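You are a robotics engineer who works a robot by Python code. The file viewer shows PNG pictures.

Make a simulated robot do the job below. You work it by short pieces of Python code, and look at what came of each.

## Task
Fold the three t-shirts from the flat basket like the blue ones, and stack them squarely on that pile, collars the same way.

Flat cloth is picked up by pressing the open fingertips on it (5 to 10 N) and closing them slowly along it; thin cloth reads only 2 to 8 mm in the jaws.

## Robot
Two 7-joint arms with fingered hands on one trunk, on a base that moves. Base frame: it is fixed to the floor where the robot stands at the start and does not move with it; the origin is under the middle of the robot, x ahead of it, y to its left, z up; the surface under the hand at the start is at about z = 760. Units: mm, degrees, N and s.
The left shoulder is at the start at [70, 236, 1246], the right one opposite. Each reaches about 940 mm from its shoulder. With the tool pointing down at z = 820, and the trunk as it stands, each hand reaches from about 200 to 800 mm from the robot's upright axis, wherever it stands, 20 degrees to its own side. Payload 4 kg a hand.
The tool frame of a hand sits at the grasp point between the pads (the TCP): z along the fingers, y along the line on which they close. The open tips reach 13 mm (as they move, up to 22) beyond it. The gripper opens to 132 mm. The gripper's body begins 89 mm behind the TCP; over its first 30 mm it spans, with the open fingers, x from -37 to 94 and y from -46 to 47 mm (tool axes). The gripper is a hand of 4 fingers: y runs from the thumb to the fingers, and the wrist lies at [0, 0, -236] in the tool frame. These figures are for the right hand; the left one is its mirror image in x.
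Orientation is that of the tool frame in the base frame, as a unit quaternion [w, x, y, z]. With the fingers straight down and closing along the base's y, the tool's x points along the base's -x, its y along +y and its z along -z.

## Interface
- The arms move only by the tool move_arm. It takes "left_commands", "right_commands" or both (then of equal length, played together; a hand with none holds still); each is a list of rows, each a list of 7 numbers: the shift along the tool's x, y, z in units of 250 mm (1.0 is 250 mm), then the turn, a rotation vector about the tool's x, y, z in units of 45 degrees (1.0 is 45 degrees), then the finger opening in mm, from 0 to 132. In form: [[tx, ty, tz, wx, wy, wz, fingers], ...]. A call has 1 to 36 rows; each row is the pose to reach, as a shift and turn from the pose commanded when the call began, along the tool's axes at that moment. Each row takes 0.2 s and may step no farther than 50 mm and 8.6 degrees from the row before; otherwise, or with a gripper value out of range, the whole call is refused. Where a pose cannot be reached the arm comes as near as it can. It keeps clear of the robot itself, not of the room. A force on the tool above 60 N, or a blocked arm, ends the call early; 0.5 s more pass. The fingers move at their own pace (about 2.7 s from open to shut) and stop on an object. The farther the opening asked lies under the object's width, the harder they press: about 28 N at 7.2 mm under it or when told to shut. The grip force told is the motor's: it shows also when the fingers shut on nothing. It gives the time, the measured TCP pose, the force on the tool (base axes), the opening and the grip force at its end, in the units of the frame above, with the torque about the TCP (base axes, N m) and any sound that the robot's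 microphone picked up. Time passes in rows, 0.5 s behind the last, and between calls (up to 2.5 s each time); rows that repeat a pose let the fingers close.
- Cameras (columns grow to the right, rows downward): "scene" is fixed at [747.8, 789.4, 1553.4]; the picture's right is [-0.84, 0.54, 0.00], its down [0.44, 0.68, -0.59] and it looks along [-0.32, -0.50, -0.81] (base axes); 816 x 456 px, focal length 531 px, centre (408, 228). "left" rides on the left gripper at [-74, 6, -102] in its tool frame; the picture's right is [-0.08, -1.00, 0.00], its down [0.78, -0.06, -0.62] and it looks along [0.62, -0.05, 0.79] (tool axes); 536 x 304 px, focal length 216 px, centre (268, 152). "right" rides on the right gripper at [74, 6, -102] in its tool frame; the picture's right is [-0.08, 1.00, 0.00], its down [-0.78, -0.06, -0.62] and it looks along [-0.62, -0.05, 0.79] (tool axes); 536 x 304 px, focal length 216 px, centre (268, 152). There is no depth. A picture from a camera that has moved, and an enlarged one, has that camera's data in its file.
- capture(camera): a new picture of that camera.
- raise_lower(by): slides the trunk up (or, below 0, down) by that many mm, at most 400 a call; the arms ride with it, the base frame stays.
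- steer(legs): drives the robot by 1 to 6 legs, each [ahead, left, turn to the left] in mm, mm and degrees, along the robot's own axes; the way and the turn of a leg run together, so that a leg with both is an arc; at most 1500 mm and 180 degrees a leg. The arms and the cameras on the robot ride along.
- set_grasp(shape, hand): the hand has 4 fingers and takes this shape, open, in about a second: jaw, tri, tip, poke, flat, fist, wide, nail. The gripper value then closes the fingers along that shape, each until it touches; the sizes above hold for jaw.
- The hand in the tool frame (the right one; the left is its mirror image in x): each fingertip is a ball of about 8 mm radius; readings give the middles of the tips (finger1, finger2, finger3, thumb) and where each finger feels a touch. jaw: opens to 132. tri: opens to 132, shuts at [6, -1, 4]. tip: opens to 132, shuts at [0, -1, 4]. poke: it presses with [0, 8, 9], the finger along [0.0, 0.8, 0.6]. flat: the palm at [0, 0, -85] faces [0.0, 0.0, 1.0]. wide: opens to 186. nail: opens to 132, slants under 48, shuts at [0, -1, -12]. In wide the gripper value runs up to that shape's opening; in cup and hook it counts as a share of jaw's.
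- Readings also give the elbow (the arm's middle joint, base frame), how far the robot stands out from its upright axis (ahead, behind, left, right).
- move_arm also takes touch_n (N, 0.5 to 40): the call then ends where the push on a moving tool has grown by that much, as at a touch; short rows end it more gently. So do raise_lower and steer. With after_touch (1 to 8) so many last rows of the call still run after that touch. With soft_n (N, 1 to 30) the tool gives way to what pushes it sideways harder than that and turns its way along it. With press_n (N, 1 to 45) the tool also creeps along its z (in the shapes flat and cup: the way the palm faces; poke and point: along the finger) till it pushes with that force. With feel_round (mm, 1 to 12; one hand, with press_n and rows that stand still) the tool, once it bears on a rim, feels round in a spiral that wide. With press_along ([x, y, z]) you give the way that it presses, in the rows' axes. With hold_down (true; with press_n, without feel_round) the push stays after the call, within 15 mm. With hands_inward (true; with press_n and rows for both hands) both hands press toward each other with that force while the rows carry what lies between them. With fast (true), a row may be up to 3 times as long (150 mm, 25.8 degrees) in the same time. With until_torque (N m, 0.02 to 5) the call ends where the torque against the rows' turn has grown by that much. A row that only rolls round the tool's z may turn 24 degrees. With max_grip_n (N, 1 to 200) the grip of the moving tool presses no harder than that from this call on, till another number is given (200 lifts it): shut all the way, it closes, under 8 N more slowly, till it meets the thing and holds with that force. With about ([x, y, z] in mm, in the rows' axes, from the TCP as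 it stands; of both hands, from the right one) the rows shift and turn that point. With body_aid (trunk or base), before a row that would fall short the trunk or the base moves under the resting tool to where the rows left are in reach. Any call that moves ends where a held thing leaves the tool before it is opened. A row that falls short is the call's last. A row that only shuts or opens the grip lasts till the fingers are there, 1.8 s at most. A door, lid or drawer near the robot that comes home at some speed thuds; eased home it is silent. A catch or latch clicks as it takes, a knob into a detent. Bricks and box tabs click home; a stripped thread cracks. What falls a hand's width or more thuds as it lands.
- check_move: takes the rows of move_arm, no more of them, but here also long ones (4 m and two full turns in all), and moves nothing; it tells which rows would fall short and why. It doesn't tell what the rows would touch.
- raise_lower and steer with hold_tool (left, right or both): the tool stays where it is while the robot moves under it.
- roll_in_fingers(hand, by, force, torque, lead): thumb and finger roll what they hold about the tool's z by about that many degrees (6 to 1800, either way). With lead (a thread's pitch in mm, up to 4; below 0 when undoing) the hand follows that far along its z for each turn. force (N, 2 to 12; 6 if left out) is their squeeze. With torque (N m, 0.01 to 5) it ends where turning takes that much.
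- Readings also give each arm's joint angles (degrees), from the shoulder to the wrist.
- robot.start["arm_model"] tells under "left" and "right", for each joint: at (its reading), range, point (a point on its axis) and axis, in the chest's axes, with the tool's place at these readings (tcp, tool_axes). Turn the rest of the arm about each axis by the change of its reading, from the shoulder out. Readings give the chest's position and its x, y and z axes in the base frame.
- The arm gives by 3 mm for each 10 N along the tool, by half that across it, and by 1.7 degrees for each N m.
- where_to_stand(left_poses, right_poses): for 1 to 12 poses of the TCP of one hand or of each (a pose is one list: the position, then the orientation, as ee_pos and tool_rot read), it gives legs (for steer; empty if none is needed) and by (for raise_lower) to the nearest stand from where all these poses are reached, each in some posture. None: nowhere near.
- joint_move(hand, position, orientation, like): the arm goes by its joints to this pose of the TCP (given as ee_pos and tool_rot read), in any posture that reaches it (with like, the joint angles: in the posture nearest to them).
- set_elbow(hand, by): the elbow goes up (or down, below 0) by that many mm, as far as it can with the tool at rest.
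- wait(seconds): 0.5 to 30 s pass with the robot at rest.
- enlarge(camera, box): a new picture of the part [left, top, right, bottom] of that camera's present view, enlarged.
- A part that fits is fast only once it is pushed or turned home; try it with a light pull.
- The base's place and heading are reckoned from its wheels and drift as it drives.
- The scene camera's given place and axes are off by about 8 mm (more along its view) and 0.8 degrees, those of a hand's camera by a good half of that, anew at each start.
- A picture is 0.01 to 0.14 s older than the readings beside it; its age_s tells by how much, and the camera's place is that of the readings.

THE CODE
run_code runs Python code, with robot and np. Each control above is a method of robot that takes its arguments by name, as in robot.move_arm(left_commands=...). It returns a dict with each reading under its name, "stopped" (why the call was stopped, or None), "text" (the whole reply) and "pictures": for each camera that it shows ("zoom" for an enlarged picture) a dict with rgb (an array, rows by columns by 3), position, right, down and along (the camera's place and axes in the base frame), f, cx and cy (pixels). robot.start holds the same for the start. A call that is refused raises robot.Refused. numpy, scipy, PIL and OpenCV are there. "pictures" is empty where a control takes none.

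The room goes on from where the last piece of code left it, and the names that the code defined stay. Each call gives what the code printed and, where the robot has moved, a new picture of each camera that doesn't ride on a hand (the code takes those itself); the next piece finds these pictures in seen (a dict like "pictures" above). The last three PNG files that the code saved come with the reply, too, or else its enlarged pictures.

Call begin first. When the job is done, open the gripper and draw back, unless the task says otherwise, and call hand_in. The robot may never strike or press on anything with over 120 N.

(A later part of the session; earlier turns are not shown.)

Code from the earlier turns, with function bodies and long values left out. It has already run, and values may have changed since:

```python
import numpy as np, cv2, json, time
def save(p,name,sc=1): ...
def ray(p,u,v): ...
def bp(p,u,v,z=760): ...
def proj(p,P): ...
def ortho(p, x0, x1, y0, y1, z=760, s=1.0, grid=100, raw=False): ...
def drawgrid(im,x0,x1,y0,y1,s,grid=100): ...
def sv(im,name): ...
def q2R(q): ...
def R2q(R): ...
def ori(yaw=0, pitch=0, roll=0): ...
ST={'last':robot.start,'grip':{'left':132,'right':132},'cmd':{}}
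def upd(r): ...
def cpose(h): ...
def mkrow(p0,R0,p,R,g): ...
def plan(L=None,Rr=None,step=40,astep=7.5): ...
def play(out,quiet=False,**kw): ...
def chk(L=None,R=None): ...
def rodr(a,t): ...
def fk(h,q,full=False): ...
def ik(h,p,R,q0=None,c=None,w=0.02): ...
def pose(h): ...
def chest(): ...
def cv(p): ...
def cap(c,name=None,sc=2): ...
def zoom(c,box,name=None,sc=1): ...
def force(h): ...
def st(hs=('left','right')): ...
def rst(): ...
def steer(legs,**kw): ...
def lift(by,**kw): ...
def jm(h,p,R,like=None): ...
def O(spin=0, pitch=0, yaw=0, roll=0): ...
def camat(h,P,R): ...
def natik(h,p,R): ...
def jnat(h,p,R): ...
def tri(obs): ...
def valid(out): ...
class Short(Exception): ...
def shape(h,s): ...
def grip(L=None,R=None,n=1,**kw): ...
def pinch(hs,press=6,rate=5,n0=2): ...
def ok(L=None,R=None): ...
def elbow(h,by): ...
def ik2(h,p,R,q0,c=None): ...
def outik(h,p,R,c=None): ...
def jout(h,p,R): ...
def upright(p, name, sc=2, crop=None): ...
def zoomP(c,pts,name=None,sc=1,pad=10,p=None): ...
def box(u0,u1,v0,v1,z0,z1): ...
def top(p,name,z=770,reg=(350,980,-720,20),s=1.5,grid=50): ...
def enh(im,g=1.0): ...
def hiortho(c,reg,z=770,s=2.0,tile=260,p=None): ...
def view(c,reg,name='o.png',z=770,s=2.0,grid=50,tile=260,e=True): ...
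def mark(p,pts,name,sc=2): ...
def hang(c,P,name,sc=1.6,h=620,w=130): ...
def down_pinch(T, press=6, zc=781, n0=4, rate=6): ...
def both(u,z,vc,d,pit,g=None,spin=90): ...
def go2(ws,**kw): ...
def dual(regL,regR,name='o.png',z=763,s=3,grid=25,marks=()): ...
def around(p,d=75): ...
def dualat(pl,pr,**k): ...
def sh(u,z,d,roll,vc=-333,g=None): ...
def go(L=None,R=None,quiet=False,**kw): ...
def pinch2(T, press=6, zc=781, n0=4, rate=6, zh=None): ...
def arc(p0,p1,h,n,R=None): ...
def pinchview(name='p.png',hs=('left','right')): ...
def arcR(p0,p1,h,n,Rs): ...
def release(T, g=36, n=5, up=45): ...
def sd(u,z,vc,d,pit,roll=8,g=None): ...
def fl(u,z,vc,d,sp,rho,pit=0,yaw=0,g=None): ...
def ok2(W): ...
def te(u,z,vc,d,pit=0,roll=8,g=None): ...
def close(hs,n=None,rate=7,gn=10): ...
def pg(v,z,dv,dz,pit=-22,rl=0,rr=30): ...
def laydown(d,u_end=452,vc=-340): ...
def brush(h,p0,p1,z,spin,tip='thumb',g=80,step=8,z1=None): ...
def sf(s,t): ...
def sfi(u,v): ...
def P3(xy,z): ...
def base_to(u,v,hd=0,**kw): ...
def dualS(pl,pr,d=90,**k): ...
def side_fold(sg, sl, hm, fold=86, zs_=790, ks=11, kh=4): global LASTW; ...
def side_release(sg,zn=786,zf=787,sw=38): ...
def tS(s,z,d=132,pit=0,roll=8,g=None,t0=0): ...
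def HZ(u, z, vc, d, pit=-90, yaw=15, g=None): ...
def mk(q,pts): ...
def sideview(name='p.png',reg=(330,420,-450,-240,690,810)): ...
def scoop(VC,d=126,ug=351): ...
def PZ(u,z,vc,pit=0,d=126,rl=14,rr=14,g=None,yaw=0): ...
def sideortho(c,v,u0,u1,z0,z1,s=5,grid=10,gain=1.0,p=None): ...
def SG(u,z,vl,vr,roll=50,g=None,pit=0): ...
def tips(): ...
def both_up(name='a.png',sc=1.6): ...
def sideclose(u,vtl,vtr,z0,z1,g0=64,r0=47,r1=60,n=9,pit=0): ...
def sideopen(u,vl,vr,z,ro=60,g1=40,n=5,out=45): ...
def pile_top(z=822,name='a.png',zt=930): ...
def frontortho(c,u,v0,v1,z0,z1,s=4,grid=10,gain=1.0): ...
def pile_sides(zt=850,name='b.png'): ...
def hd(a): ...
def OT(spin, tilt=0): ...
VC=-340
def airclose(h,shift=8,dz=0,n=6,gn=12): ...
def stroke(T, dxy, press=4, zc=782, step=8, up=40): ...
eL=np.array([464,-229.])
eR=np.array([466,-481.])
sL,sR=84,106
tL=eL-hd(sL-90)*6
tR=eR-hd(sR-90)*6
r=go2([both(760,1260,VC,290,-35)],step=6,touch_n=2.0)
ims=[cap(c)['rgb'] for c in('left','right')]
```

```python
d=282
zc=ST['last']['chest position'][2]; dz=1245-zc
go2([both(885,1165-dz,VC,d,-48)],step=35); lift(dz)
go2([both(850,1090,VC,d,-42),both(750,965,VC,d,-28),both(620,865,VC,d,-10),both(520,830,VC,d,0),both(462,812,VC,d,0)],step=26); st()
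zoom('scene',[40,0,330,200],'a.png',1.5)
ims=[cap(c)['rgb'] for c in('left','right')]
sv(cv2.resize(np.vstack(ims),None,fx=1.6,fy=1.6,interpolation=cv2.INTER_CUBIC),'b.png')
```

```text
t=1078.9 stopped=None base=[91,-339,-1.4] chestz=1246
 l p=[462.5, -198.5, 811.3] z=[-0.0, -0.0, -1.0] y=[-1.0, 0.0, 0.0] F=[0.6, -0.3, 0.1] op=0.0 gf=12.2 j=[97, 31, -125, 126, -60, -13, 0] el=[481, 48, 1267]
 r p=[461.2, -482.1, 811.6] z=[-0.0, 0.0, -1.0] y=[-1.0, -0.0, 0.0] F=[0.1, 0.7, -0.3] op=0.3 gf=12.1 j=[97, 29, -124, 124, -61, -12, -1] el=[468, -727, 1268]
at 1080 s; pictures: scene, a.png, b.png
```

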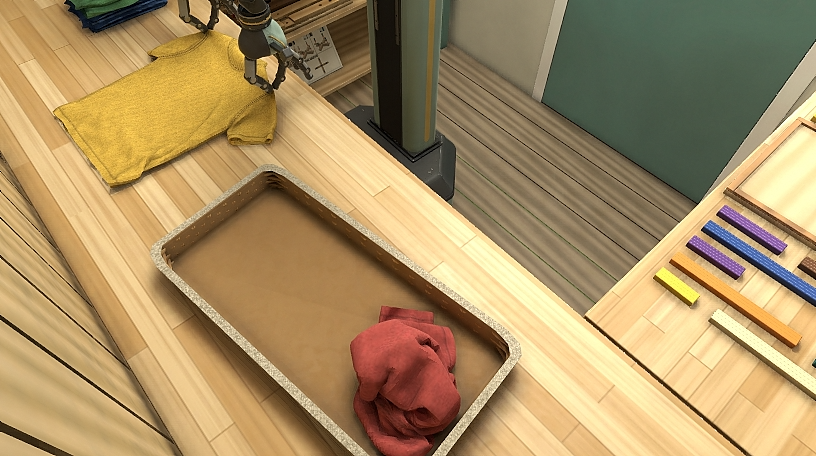

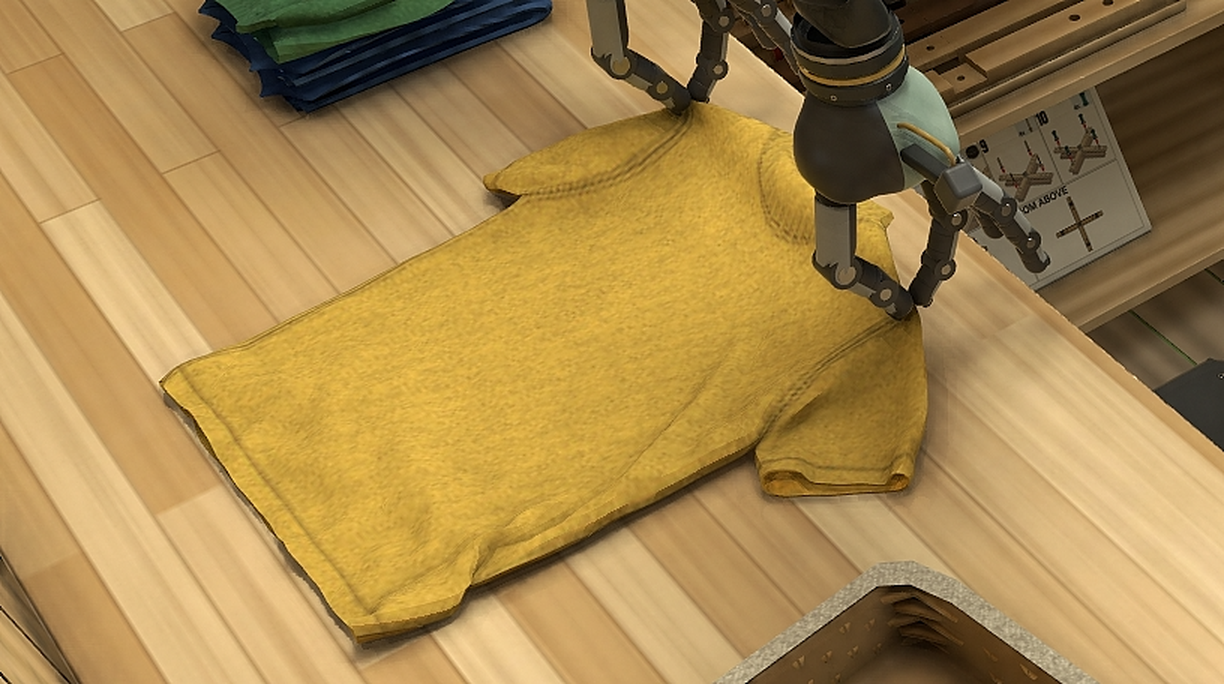

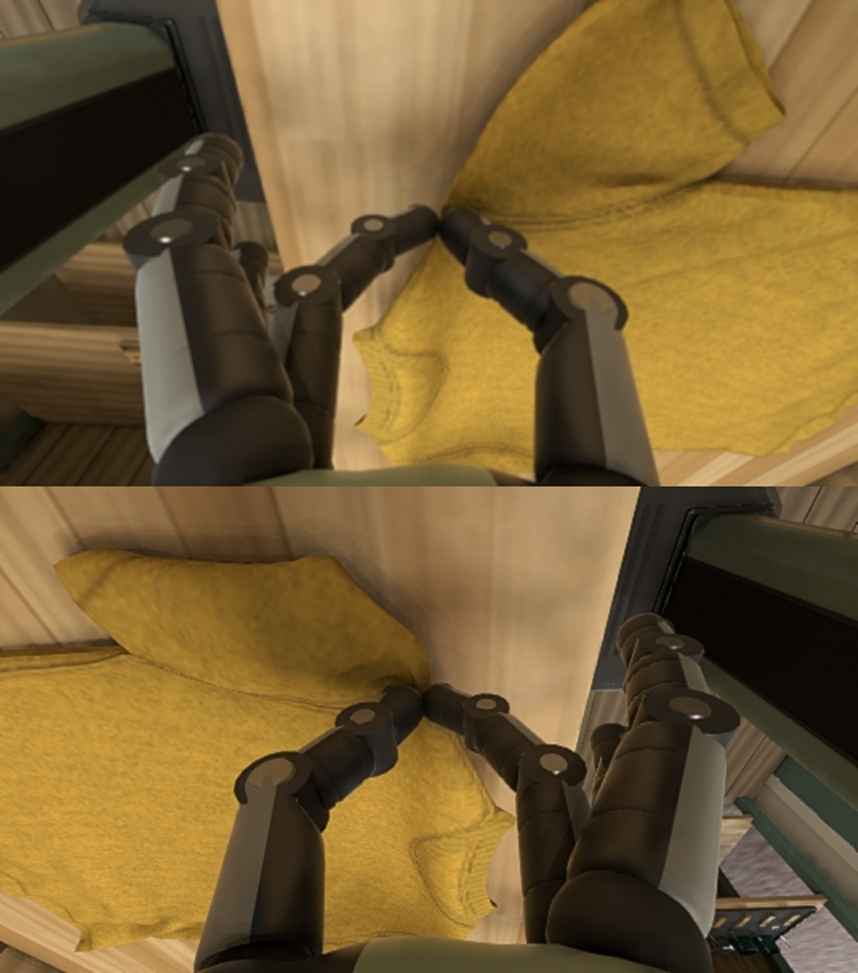

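```python
go2([both(458,792,VC,d,0),both(456,781,VC,d-3,0)],step=10)
release({'left':(-14,0),'right':(-14,0)},g=36,up=45)
go(L=[([470,-100,930],O(130,0),132)],R=[([520,-580,870],O(90,0,0,roll=15),132),([560,-600,815],O(90,0,0,roll=35),132)],step=45); st()
view('scene',(370,900,-650,-80),'a.png',z=765,s=1.7,grid=50,e=True,tile=300)
upright(zoomP('right',box(450,650,-560,-470,760,800)),'b.png',1.8)
```

```text
t=1089.5 stopped=None base=[91,-339,-1.4] chestz=1246
 l p=[469.1, -100.2, 930.1] z=[-0.0, -0.0, -1.0] y=[-0.77, -0.64, 0.01] F=[-0.3, 0.7, -0.4] op=130.8 gf=0.0 j=[115, 54, -121, 136, -73, 3, 30] el=[381, 159, 1329]
 r p=[521.1, -581.6, 867.8] z=[-0.0, 0.26, -0.96] y=[-1.0, -0.0, 0.0] F=[-0.4, -0.7, -0.2] op=130.5 gf=0.1 j=[103, 59, -122, 119, -56, 5, -34] el=[345, -865, 1277]
at 1089 s; pictures: scene, a.png, b.png
```

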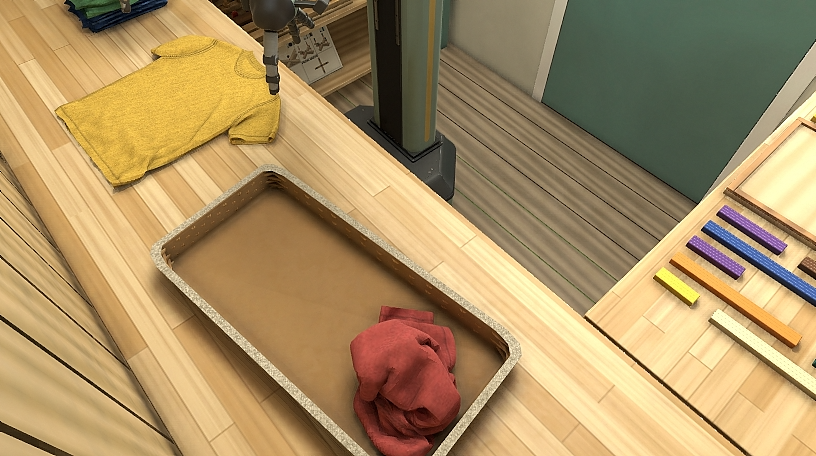

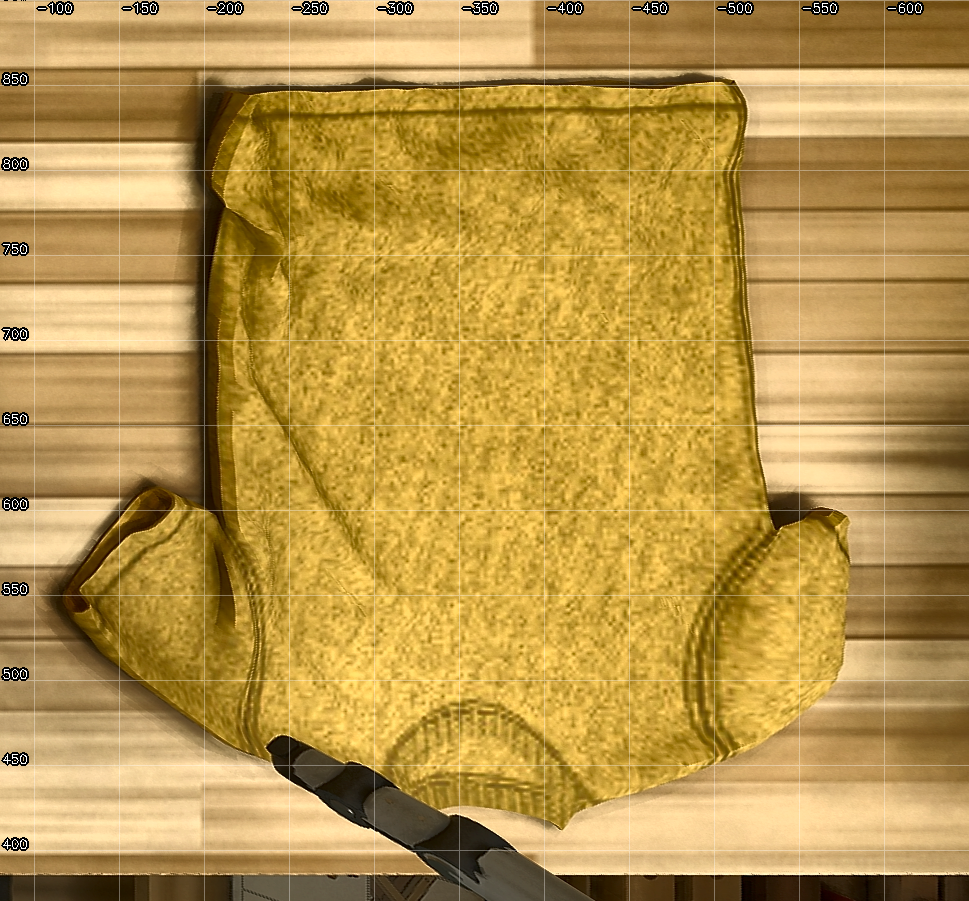

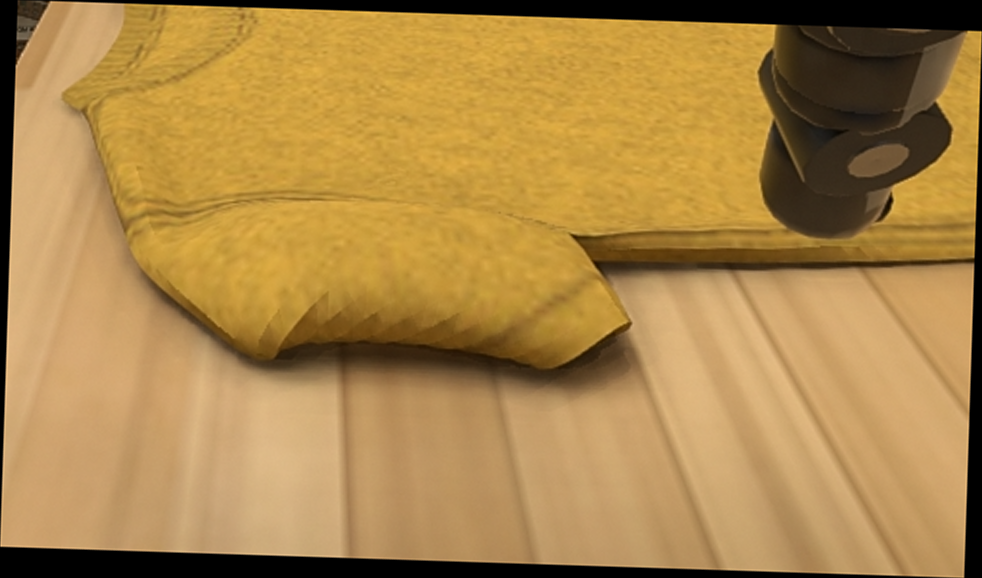

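```python
go(L=[([620,-110,900],O(90,0,0,roll=-10),132),([735,-130,840],O(90,0,0,roll=-25),132)],step=45); st()
upright(zoomP('left',box(600,860,-300,-180,760,790)),'a.png',1.9)
zoom('scene',[45,90,200,195],'b.png',1.6)
```

```text
t=1091.9 stopped=None base=[91,-339,-1.3] chestz=1249
 l p=[734.8, -130.6, 839.8] z=[-0.01, -0.43, -0.9] y=[-1.0, 0.01, 0.0] F=[0.5, 0.6, -0.7] op=132.1 gf=0.0 j=[93, 35, -121, 67, -46, 33, -48] el=[469, 67, 1247]
 r p=[520.8, -581.5, 868.7] z=[-0.0, 0.26, -0.96] y=[-1.0, -0.0, 0.0] F=[-0.1, 0.8, 0.4] op=131.2 gf=0.1 j=[103, 59, -122, 119, -56, 4, -34] el=[345, -863, 1280]
at 1092 s; pictures: scene, a.png, b.png
```

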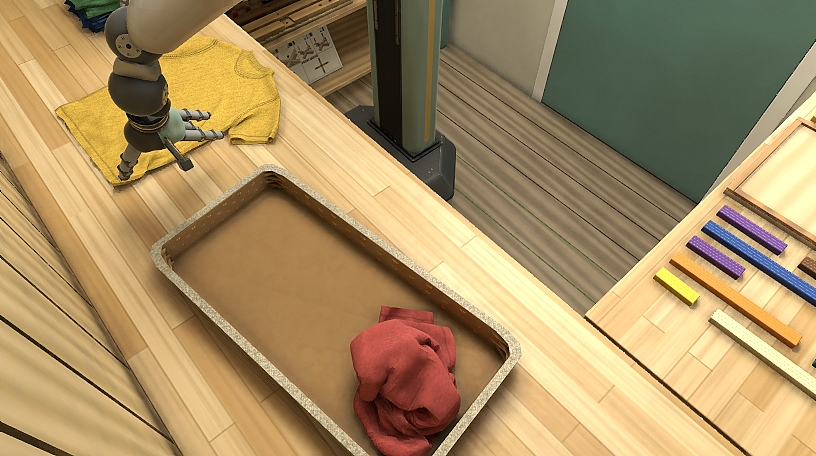

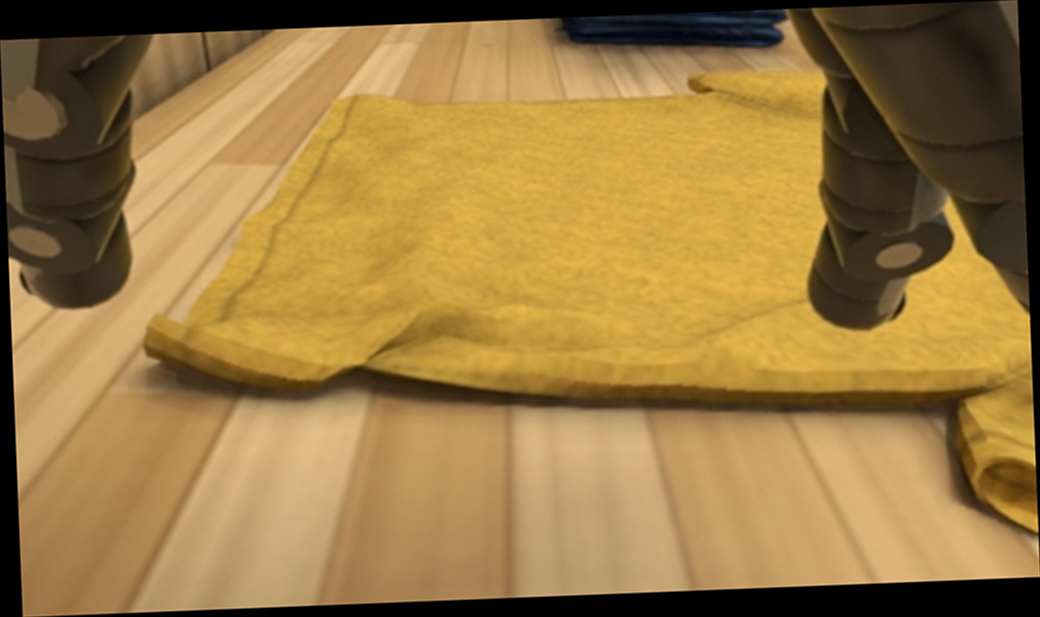

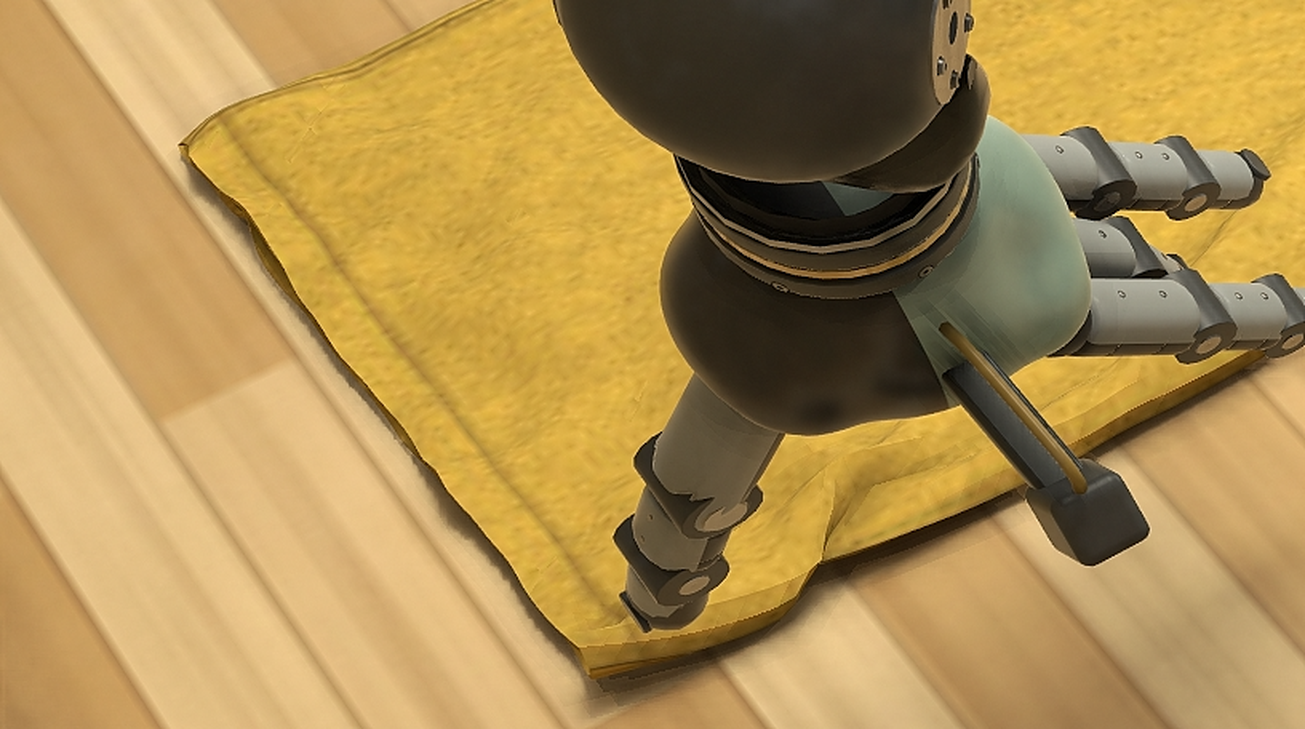

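```python
go(L=[([640,-100,930],O(110,0),60)],R=[([482,-515,855],OT(123),36)],step=45); st()
view('right',(420,620,-600,-430),'a.png',z=766,s=4,grid=25,e=False)
```

```text
t=1094.1 stopped=None base=[91,-339,-1.3] chestz=1248
 l p=[639.5, -99.8, 929.7] z=[0.0, -0.01, -1.0] y=[-0.94, -0.34, 0.0] F=[0.5, 0.1, 0.0] op=56.2 gf=0.1 j=[110, 40, -120, 99, -70, 12, -12] el=[440, 93, 1328]
 r p=[482.8, -516.2, 854.8] z=[0.0, -0.0, -1.0] y=[-0.84, -0.54, -0.0] F=[0.2, 0.1, 0.2] op=41.3 gf=0.0 j=[102, 37, -122, 126, -64, -6, -39] el=[441, -768, 1297]
at 1094 s; pictures: scene, a.png
```

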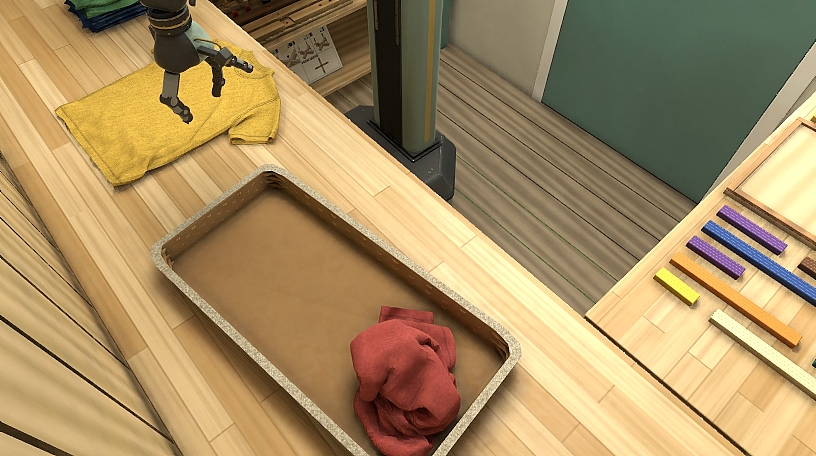

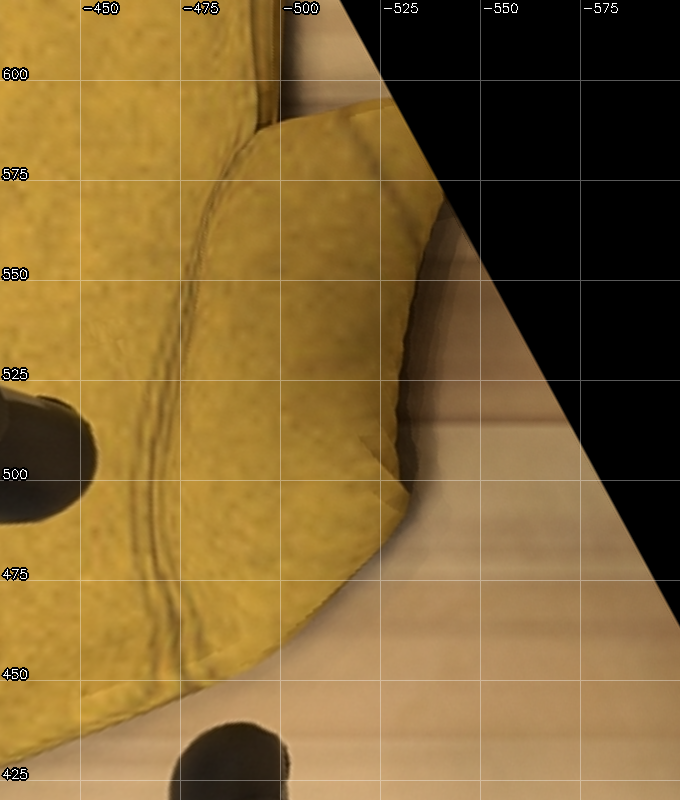

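```python
e=np.array([473,-513.]); s=136
pinch2({'right':(e-hd(s-90)*3,OT(s),36,hd(s-90)*13)},zh=812,zc=779,press=7,n0=5)
p0=pose('right')[0].copy()
go(R=[(p0+[4,4,25],O(90,0,46,roll=-8)),(p0+[16,18,62],O(90,0,46,roll=-20)),(p0+[22,28,80],O(90,0,46,roll=-25))],step=12); st()
upright(cap('right'),'b.png',1.6); zoom('scene',[110,0,290,120],'a.png',1.3)
```

```text
right pinched at [ 479.2 -505.   776.2] op 0.2 F [0.5 1.8 8.9]
t=1102.6 stopped=None base=[91,-339,-1.4] chestz=1246
 l p=[638.1, -99.8, 929.2] z=[0.0, -0.01, -1.0] y=[-0.94, -0.34, -0.0] F=[0.1, -0.5, 0.1] op=59.9 gf=0.1 j=[110, 40, -121, 100, -70, 12, -11] el=[439, 92, 1332]
 r p=[500.4, -477.3, 852.6] z=[0.3, -0.29, -0.91] y=[-0.69, -0.72, 0.0] F=[0.1, -0.0, 0.7] op=0.2 gf=12.2 j=[104, 5, -127, 125, -76, -17, -19] el=[497, -584, 1310]
at 1104 s; pictures: scene, b.png, a.png
```

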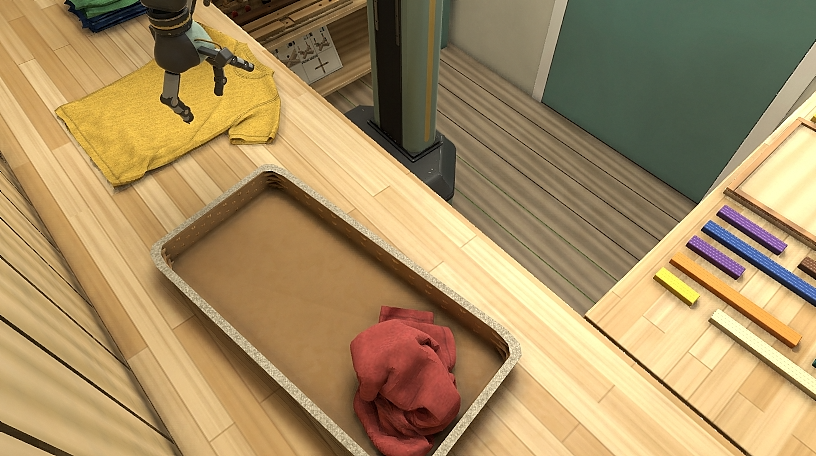

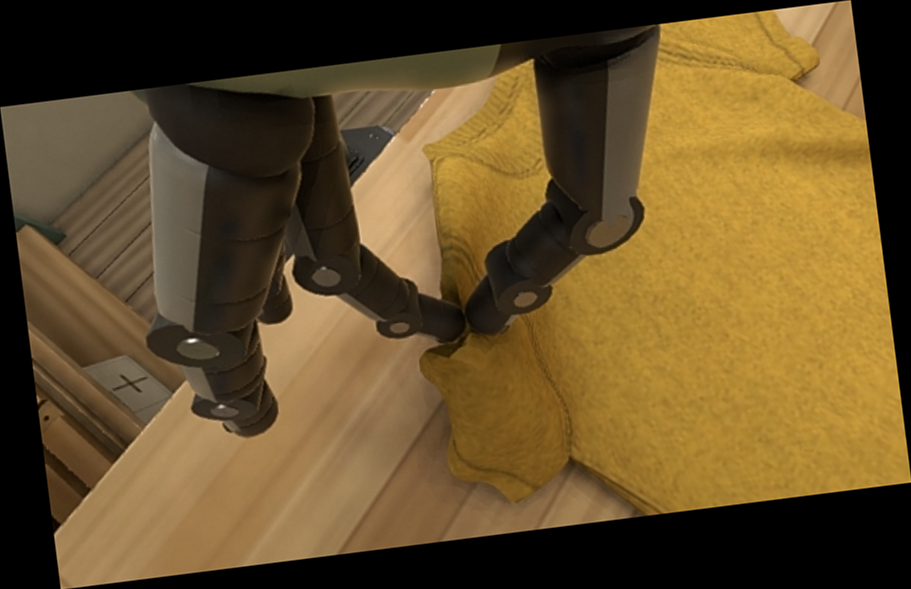

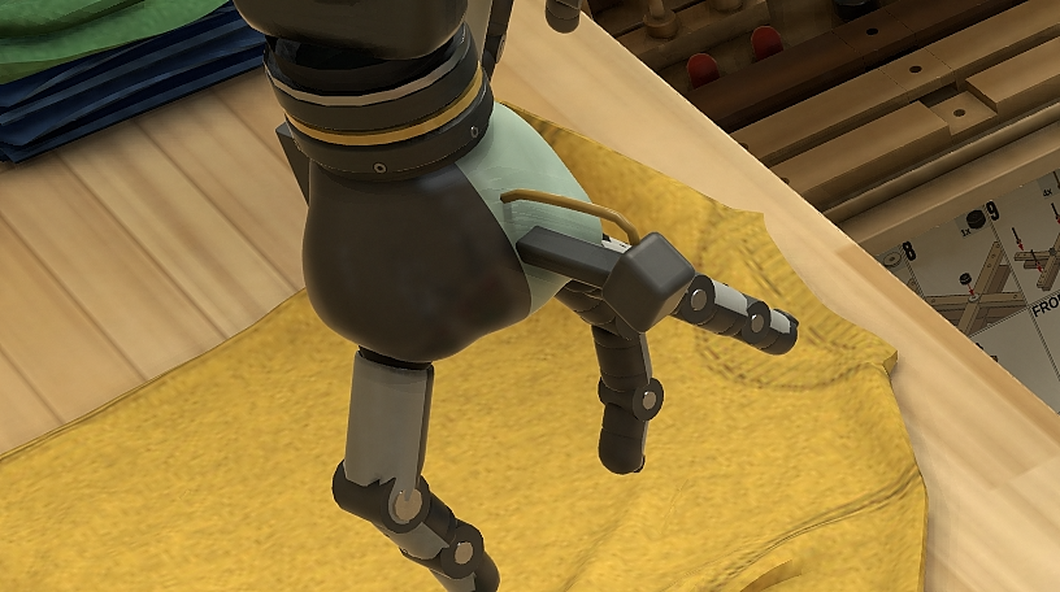

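```python
go(L=[([700,-120,900],O(100,-10),132),([690,-160,850],O(90,-10,-15,roll=-30),132)],step=45); st()
zoom('scene',[110,0,290,120],'a.png',1.3)
upright(zoomP('left',box(430,620,-560,-460,760,880)),'b.png',1.5)
```

```text
t=1108.5 stopped=None base=[91,-339,-1.3] chestz=1250
 l p=[688.5, -159.5, 848.1] z=[0.02, -0.53, -0.85] y=[-0.95, 0.25, -0.18] F=[-0.0, -0.3, -0.2] op=132.0 gf=0.1 j=[94, 44, -122, 84, -37, 28, -59] el=[437, 110, 1254]
 r p=[501.4, -478.2, 853.6] z=[0.3, -0.29, -0.91] y=[-0.69, -0.72, 0.0] F=[-0.8, -2.0, -0.2] op=0.2 gf=11.8 j=[103, 5, -127, 124, -76, -17, -19] el=[499, -584, 1311]
at 1110 s; pictures: scene, a.png, b.png
```

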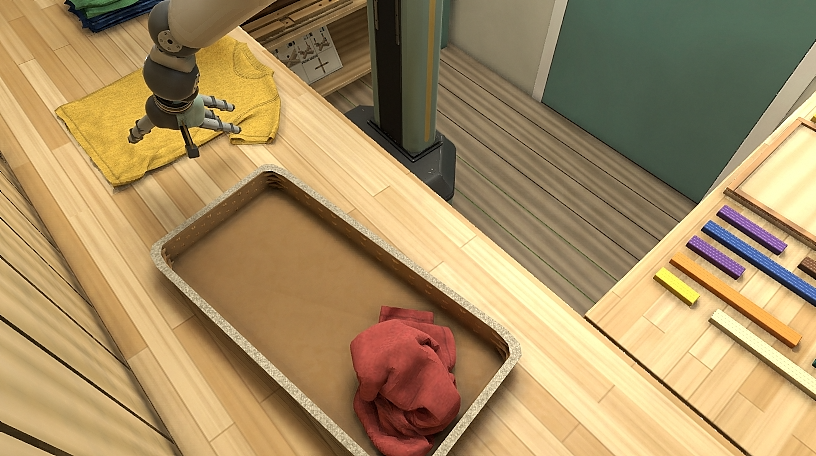

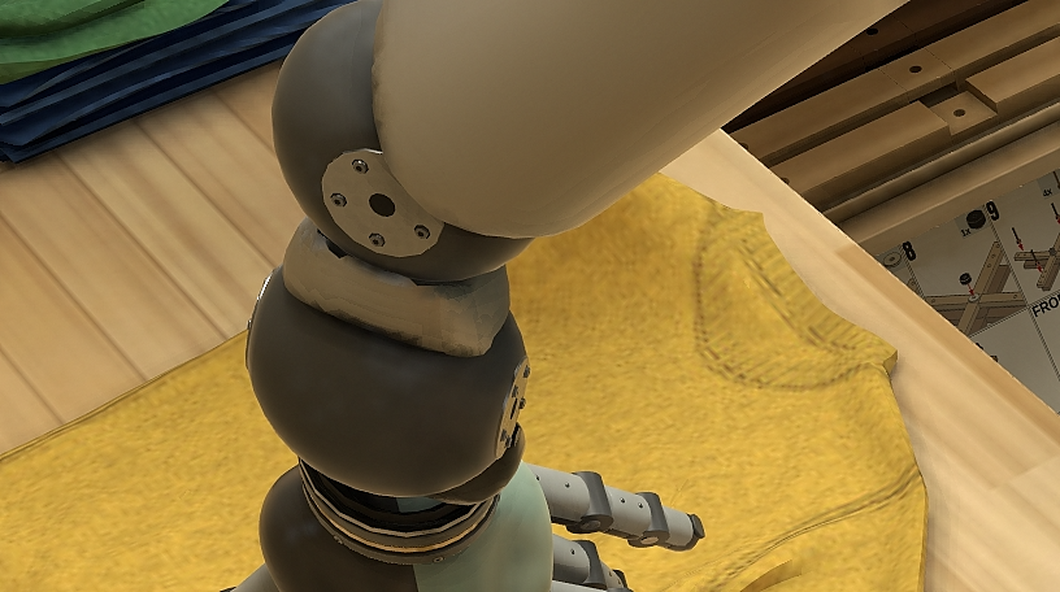

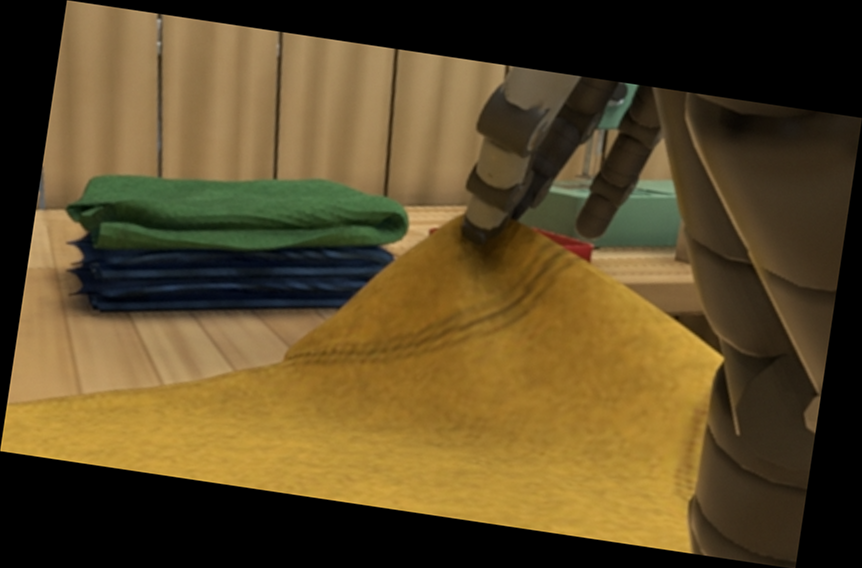

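```python
go(R=[([512,-460,885],O(90,0,46,roll=-30))],step=12); st()
upright(cap('right'),'b.png',1.8)
```

```text
!! right off by 6.3 0.2
STOP: None []
t=1114.0 stopped=None base=[91,-339,-1.3] chestz=1250
 l p=[688.5, -159.2, 848.0] z=[0.02, -0.52, -0.85] y=[-0.95, 0.25, -0.18] F=[-0.7, -0.4, -0.4] op=132.0 gf=0.0 j=[94, 44, -122, 84, -37, 28, -58] el=[438, 110, 1251]
 r p=[512.6, -461.1, 878.8] z=[0.36, -0.35, -0.87] y=[-0.69, -0.72, 0.0] F=[-1.2, 1.0, -0.5] op=0.2 gf=11.7 j=[110, -4, -128, 124, -76, -12, -14] el=[488, -534, 1350]
at 1114 s; pictures: scene, b.png
```

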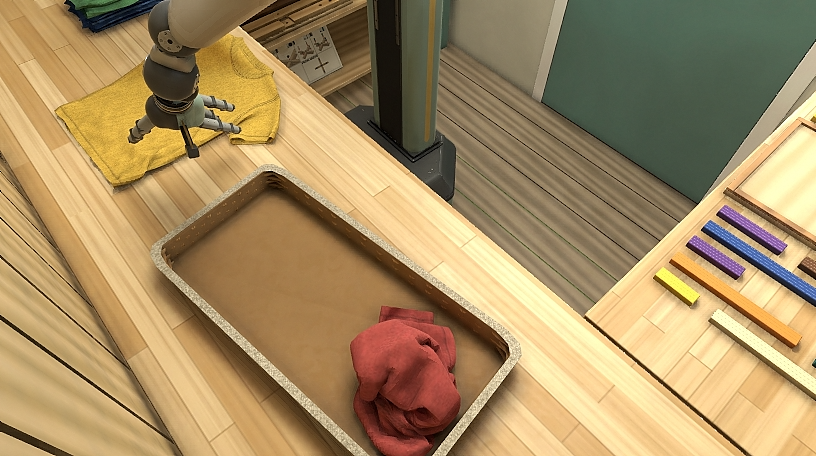

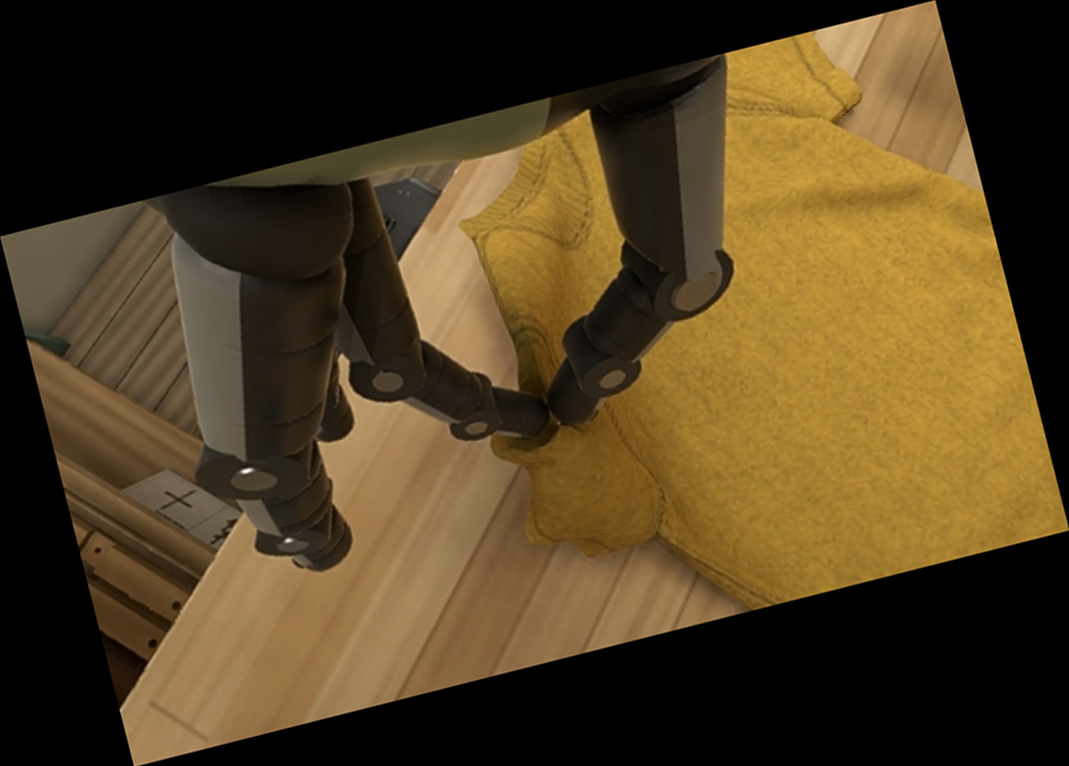

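```python
go(R=[([495,-490,872],O(90,0,46,roll=-20)),([490,-497,848],O(90,0,46,roll=-18)),([498,-470,830],O(90,0,40,roll=-18)),([505,-440,812],O(90,0,35,roll=-15)),([508,-425,798],O(90,0,35,roll=-10))],step=10); st()
upright(cap('right'),'b.png',1.8)
```

```text
t=1121.1 stopped=None base=[91,-339,-1.3] chestz=1250
 l p=[688.7, -159.3, 848.1] z=[0.02, -0.52, -0.85] y=[-0.95, 0.25, -0.18] F=[0.7, 1.0, -0.6] op=132.0 gf=0.0 j=[94, 44, -122, 84, -37, 28, -59] el=[439, 111, 1250]
 r p=[507.6, -425.5, 800.5] z=[0.1, -0.14, -0.99] y=[-0.82, -0.57, -0.0] F=[0.6, 0.3, -0.2] op=0.2 gf=12.4 j=[97, 9, -126, 112, -64, -10, -26] el=[503, -610, 1274]
at 1121 s; pictures: scene, b.png
```

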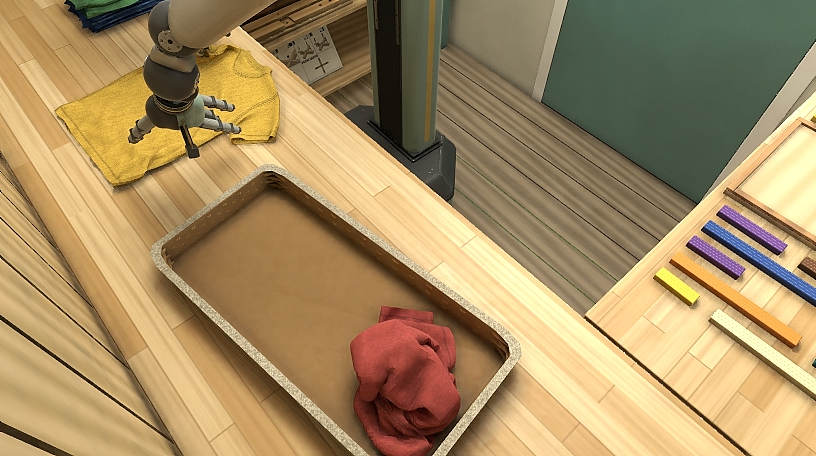

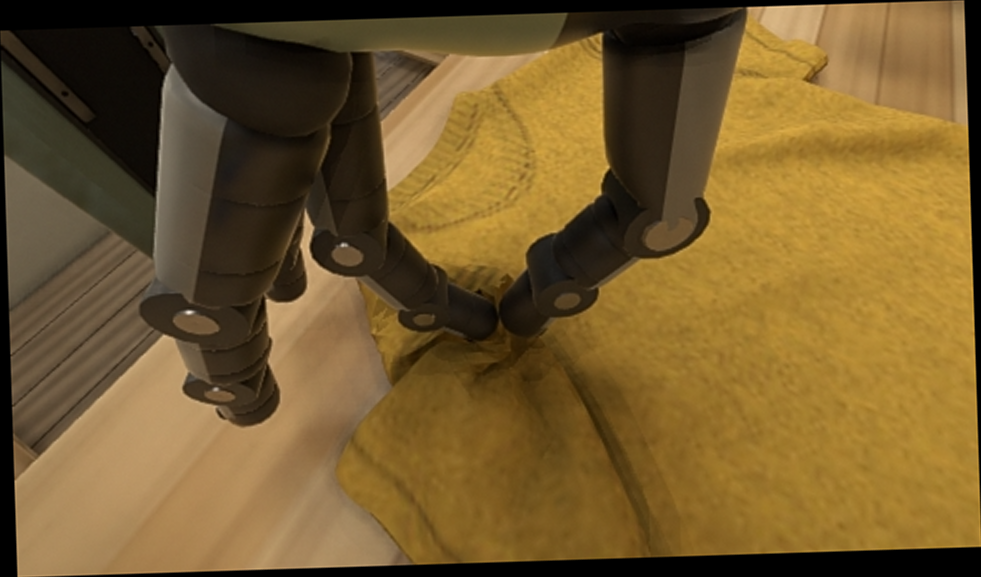

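```python
release({'right':(-6,-4)},g=34,up=50)
go(R=[([460,-500,880],O(0,0),132)],L=[([560,-60,960],O(130,0),132)],step=45); st()
view('right',(400,640,-620,-380),'a.png',z=766,s=3.5,grid=25,e=False)
```

```text
t=1131.3 stopped=None base=[91,-339,-1.4] chestz=1253
 l p=[558.4, -59.8, 959.2] z=[-0.0, -0.0, -1.0] y=[-0.77, -0.64, 0.0] F=[1.0, 0.3, -0.5] op=132.0 gf=0.0 j=[117, 53, -122, 118, -74, 10, 12] el=[381, 153, 1342]
 r p=[459.9, -500.6, 881.2] z=[-0.0, 0.0, -1.0] y=[0.0, 1.0, 0.0] F=[-1.1, -0.3, 0.6] op=131.4 gf=0.0 j=[100, 37, -114, 131, -71, -6, 90] el=[442, -766, 1290]
at 1131 s; pictures: scene, a.png
```

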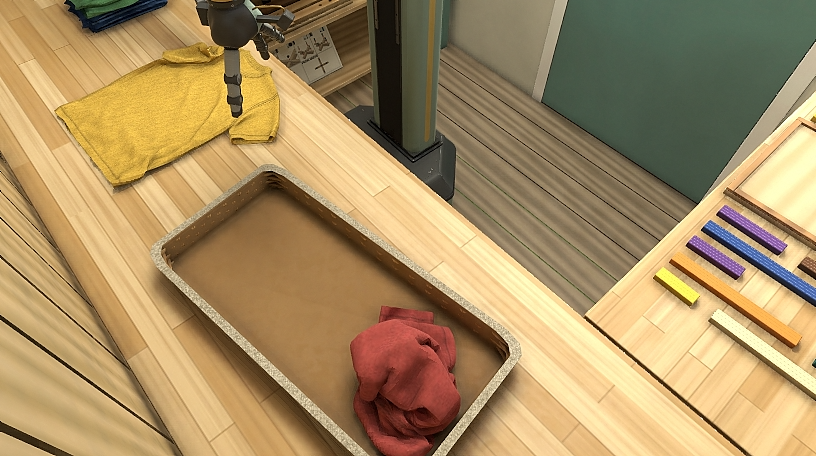

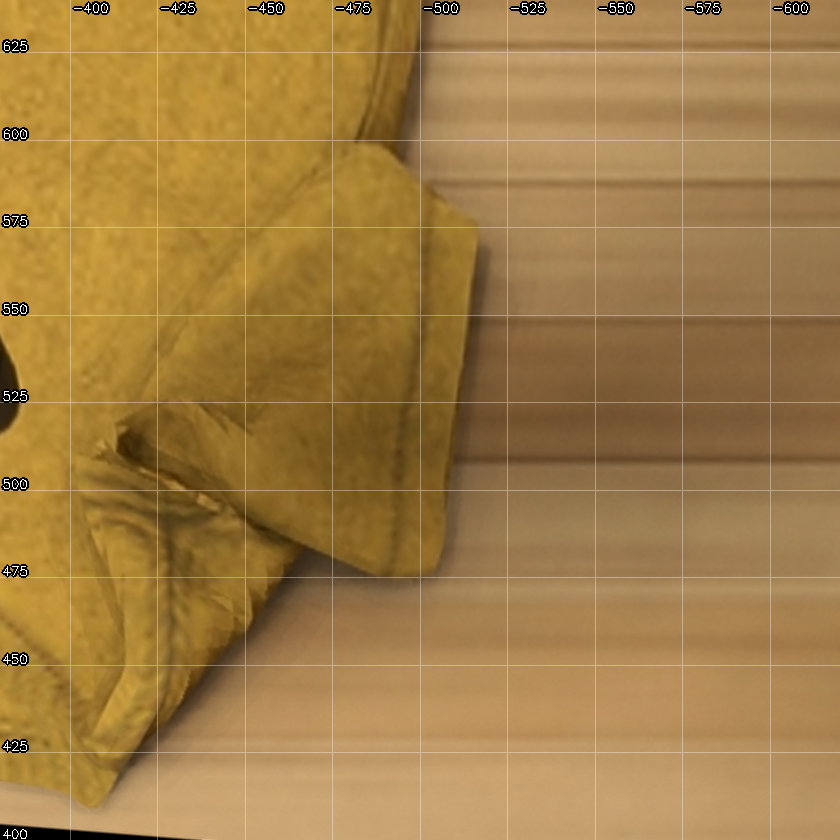

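```python
pinch2({'right':((489,-506),O(0,0),36,(0,14))},zh=815,zc=779,press=7,n0=5)
p0=pose('right')[0].copy()
go(R=[(p0+[0,-8,22],O(4,0)),([488,-550,803],O(12,0)),([497,-584,790],O(20,0)),([520,-579,784],O(30,0)),([536,-571,781],O(36,0))],step=11); st()
zoom('scene',[110,0,290,120],'a.png',1.3)
upright(cap('right'),'b.png',1.6)
```

```text
right pinched at [ 488.7 -494.5  771.4] op 8.8 F [ 0.6 -3.3  8.3]
!! right off by 85.9 33.3
STOP: stopped in row 4 (right hand): the held thing left the tool; the commanded pose is now the measured one []
Traceback (most recent call last):
  File "code191", line 3, in <module>
    go(R=[(p0+[0,-8,22],O(4,0)),([488,-550,803],O(12,0)),([497,-584,790],O(20,0)),([520,-579,784],O(30,0)),([536,-571,781],O(36,0))],step=11); st()
    ~~^^^^^^^^^^^^^^^^^^^^^^^^^^^^^^^^^^^^^^^^^^^^^^^^^^^^^^^^^^^^^^^^^^^^^^^^^^^^^^^^^^^^^^^^^^^^^^^^^^^^^^^^^^^^^^^^^^^^^^^^^^^^^^^^^^^^^^^
  File "code47", line 5, in go
    if r['stopped'] and 'touch_n' not in kw: raise Short('stopped: '+str(r['stopped']))
                                             ^^^^^^^^^^^^^^^^^^^^^^^^^^^^^^^^^^^^^^^^^^
Short: stopped: stopped in row 4 (right hand): the held thing left the tool; the commanded pose is now the measured one
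at 1139 s; pictures: scene
```

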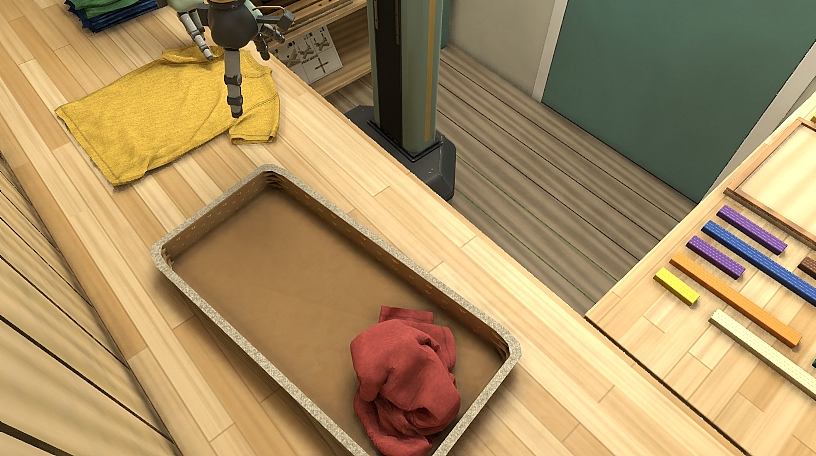

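```python
st(); tips(); upright(cap('right'),'b.png',1.8)
```

```text
t=1138.5 stopped=stopped in row 4 (right hand): the held thing left the tool; the commanded pose is now the measured one base=[91,-339,-1.3] chestz=1252
 l p=[559.1, -59.3, 958.7] z=[-0.0, -0.0, -1.0] y=[-0.77, -0.64, 0.0] F=[0.4, 1.2, -0.8] op=132.0 gf=0.1 j=[118, 53, -122, 118, -74, 10, 12] el=[381, 151, 1345]
 r p=[490.5, -498.1, 783.3] z=[0.0, 0.01, -1.0] y=[-0.05, 1.0, 0.01] F=[0.0, -0.6, 0.1] op=0.0 gf=0.0 j=[89, 33, -120, 116, -62, -14, 76] el=[456, -748, 1229]
left [[-22.0, 103.0, -12.0], [-1.0, 74.0, 5.0], [23.0, 103.0, -13.0], [0.0, -76.0, 4.0]]
right [[23.0, 101.0, -11.0], [0.0, 7.0, 7.0], [-23.0, 99.0, -10.0], [-0.0, -9.0, 4.0]]
at 1141 s; pictures: b.png
```

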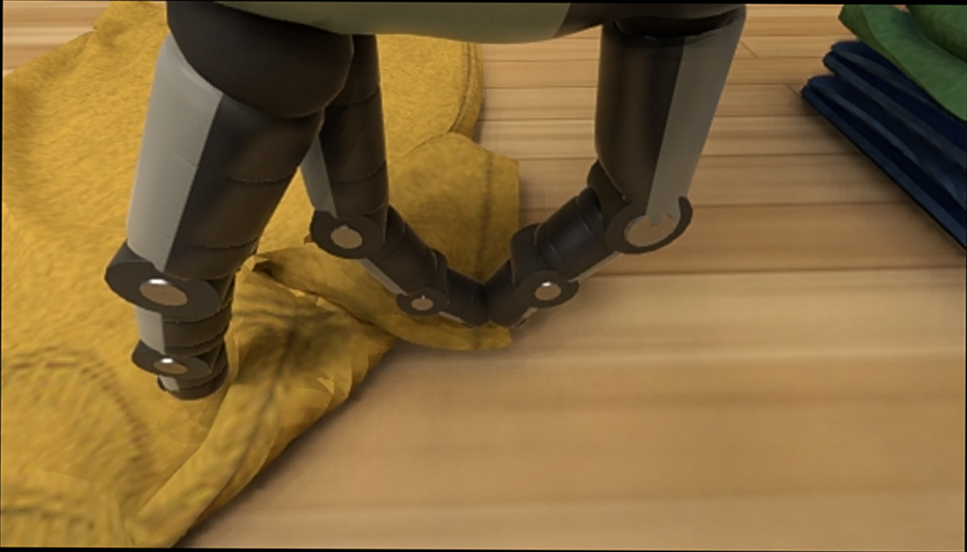

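```python
go(R=[([490,-498,820],O(10,0),36),([478,-494,825],OT(82),36)],step=25)
pinch2({'right':((477,-493),OT(82),36,hd(-8)*13)},zh=812,zc=779,press=7,n0=5)
p0=pose('right')[0].copy()
go(R=[(p0+[0,-8,22],OT(85))],step=11); pinchview('a.png',hs=('right',))
```

```text
right pinched at [ 489.7 -493.2  776. ] op 0.0 F [-0.3 -0.9  7.7]
at 1152 s; pictures: scene, a.png
```

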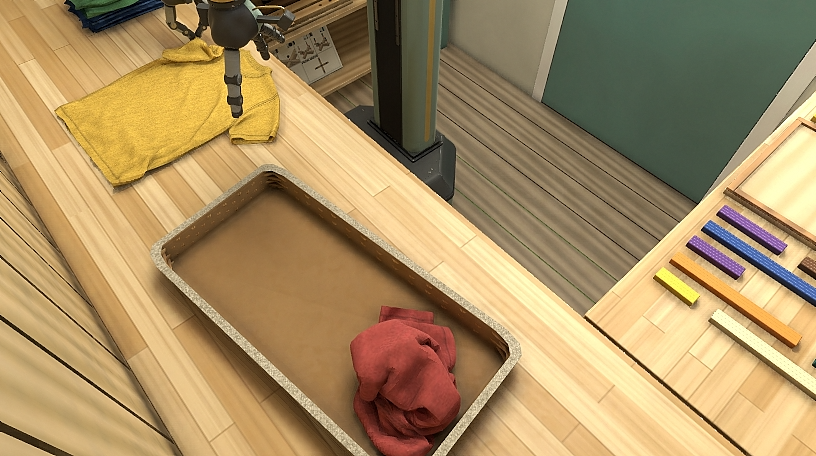

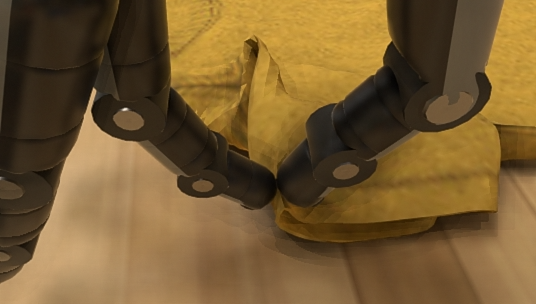

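```python
go(R=[([488,-550,803],OT(96)),([497,-584,790],OT(104)),([520,-580,784],OT(114)),([536,-572,781],OT(122))],L=[([520,-20,1000],O(130,0),132)]*4,step=11); st()
zoom('scene',[110,0,290,120],'a.png',1.3)
upright(cap('right'),'b.png',1.6)
```

```text
t=1158.4 stopped=None base=[91,-339,-1.4] chestz=1242
 l p=[518.4, -18.7, 998.9] z=[-0.0, -0.0, -1.0] y=[-0.77, -0.64, 0.0] F=[-0.3, 0.3, 1.0] op=132.0 gf=0.1 j=[131, 62, -126, 125, -81, 15, 9] el=[321, 190, 1347]
 r p=[534.7, -573.6, 779.4] z=[-0.01, -0.0, -1.0] y=[-0.85, -0.53, 0.01] F=[-0.2, 0.5, 0.2] op=0.0 gf=11.6 j=[94, 41, -124, 110, -59, -7, -58] el=[425, -790, 1245]
at 1158 s; pictures: scene, a.png, b.png
```

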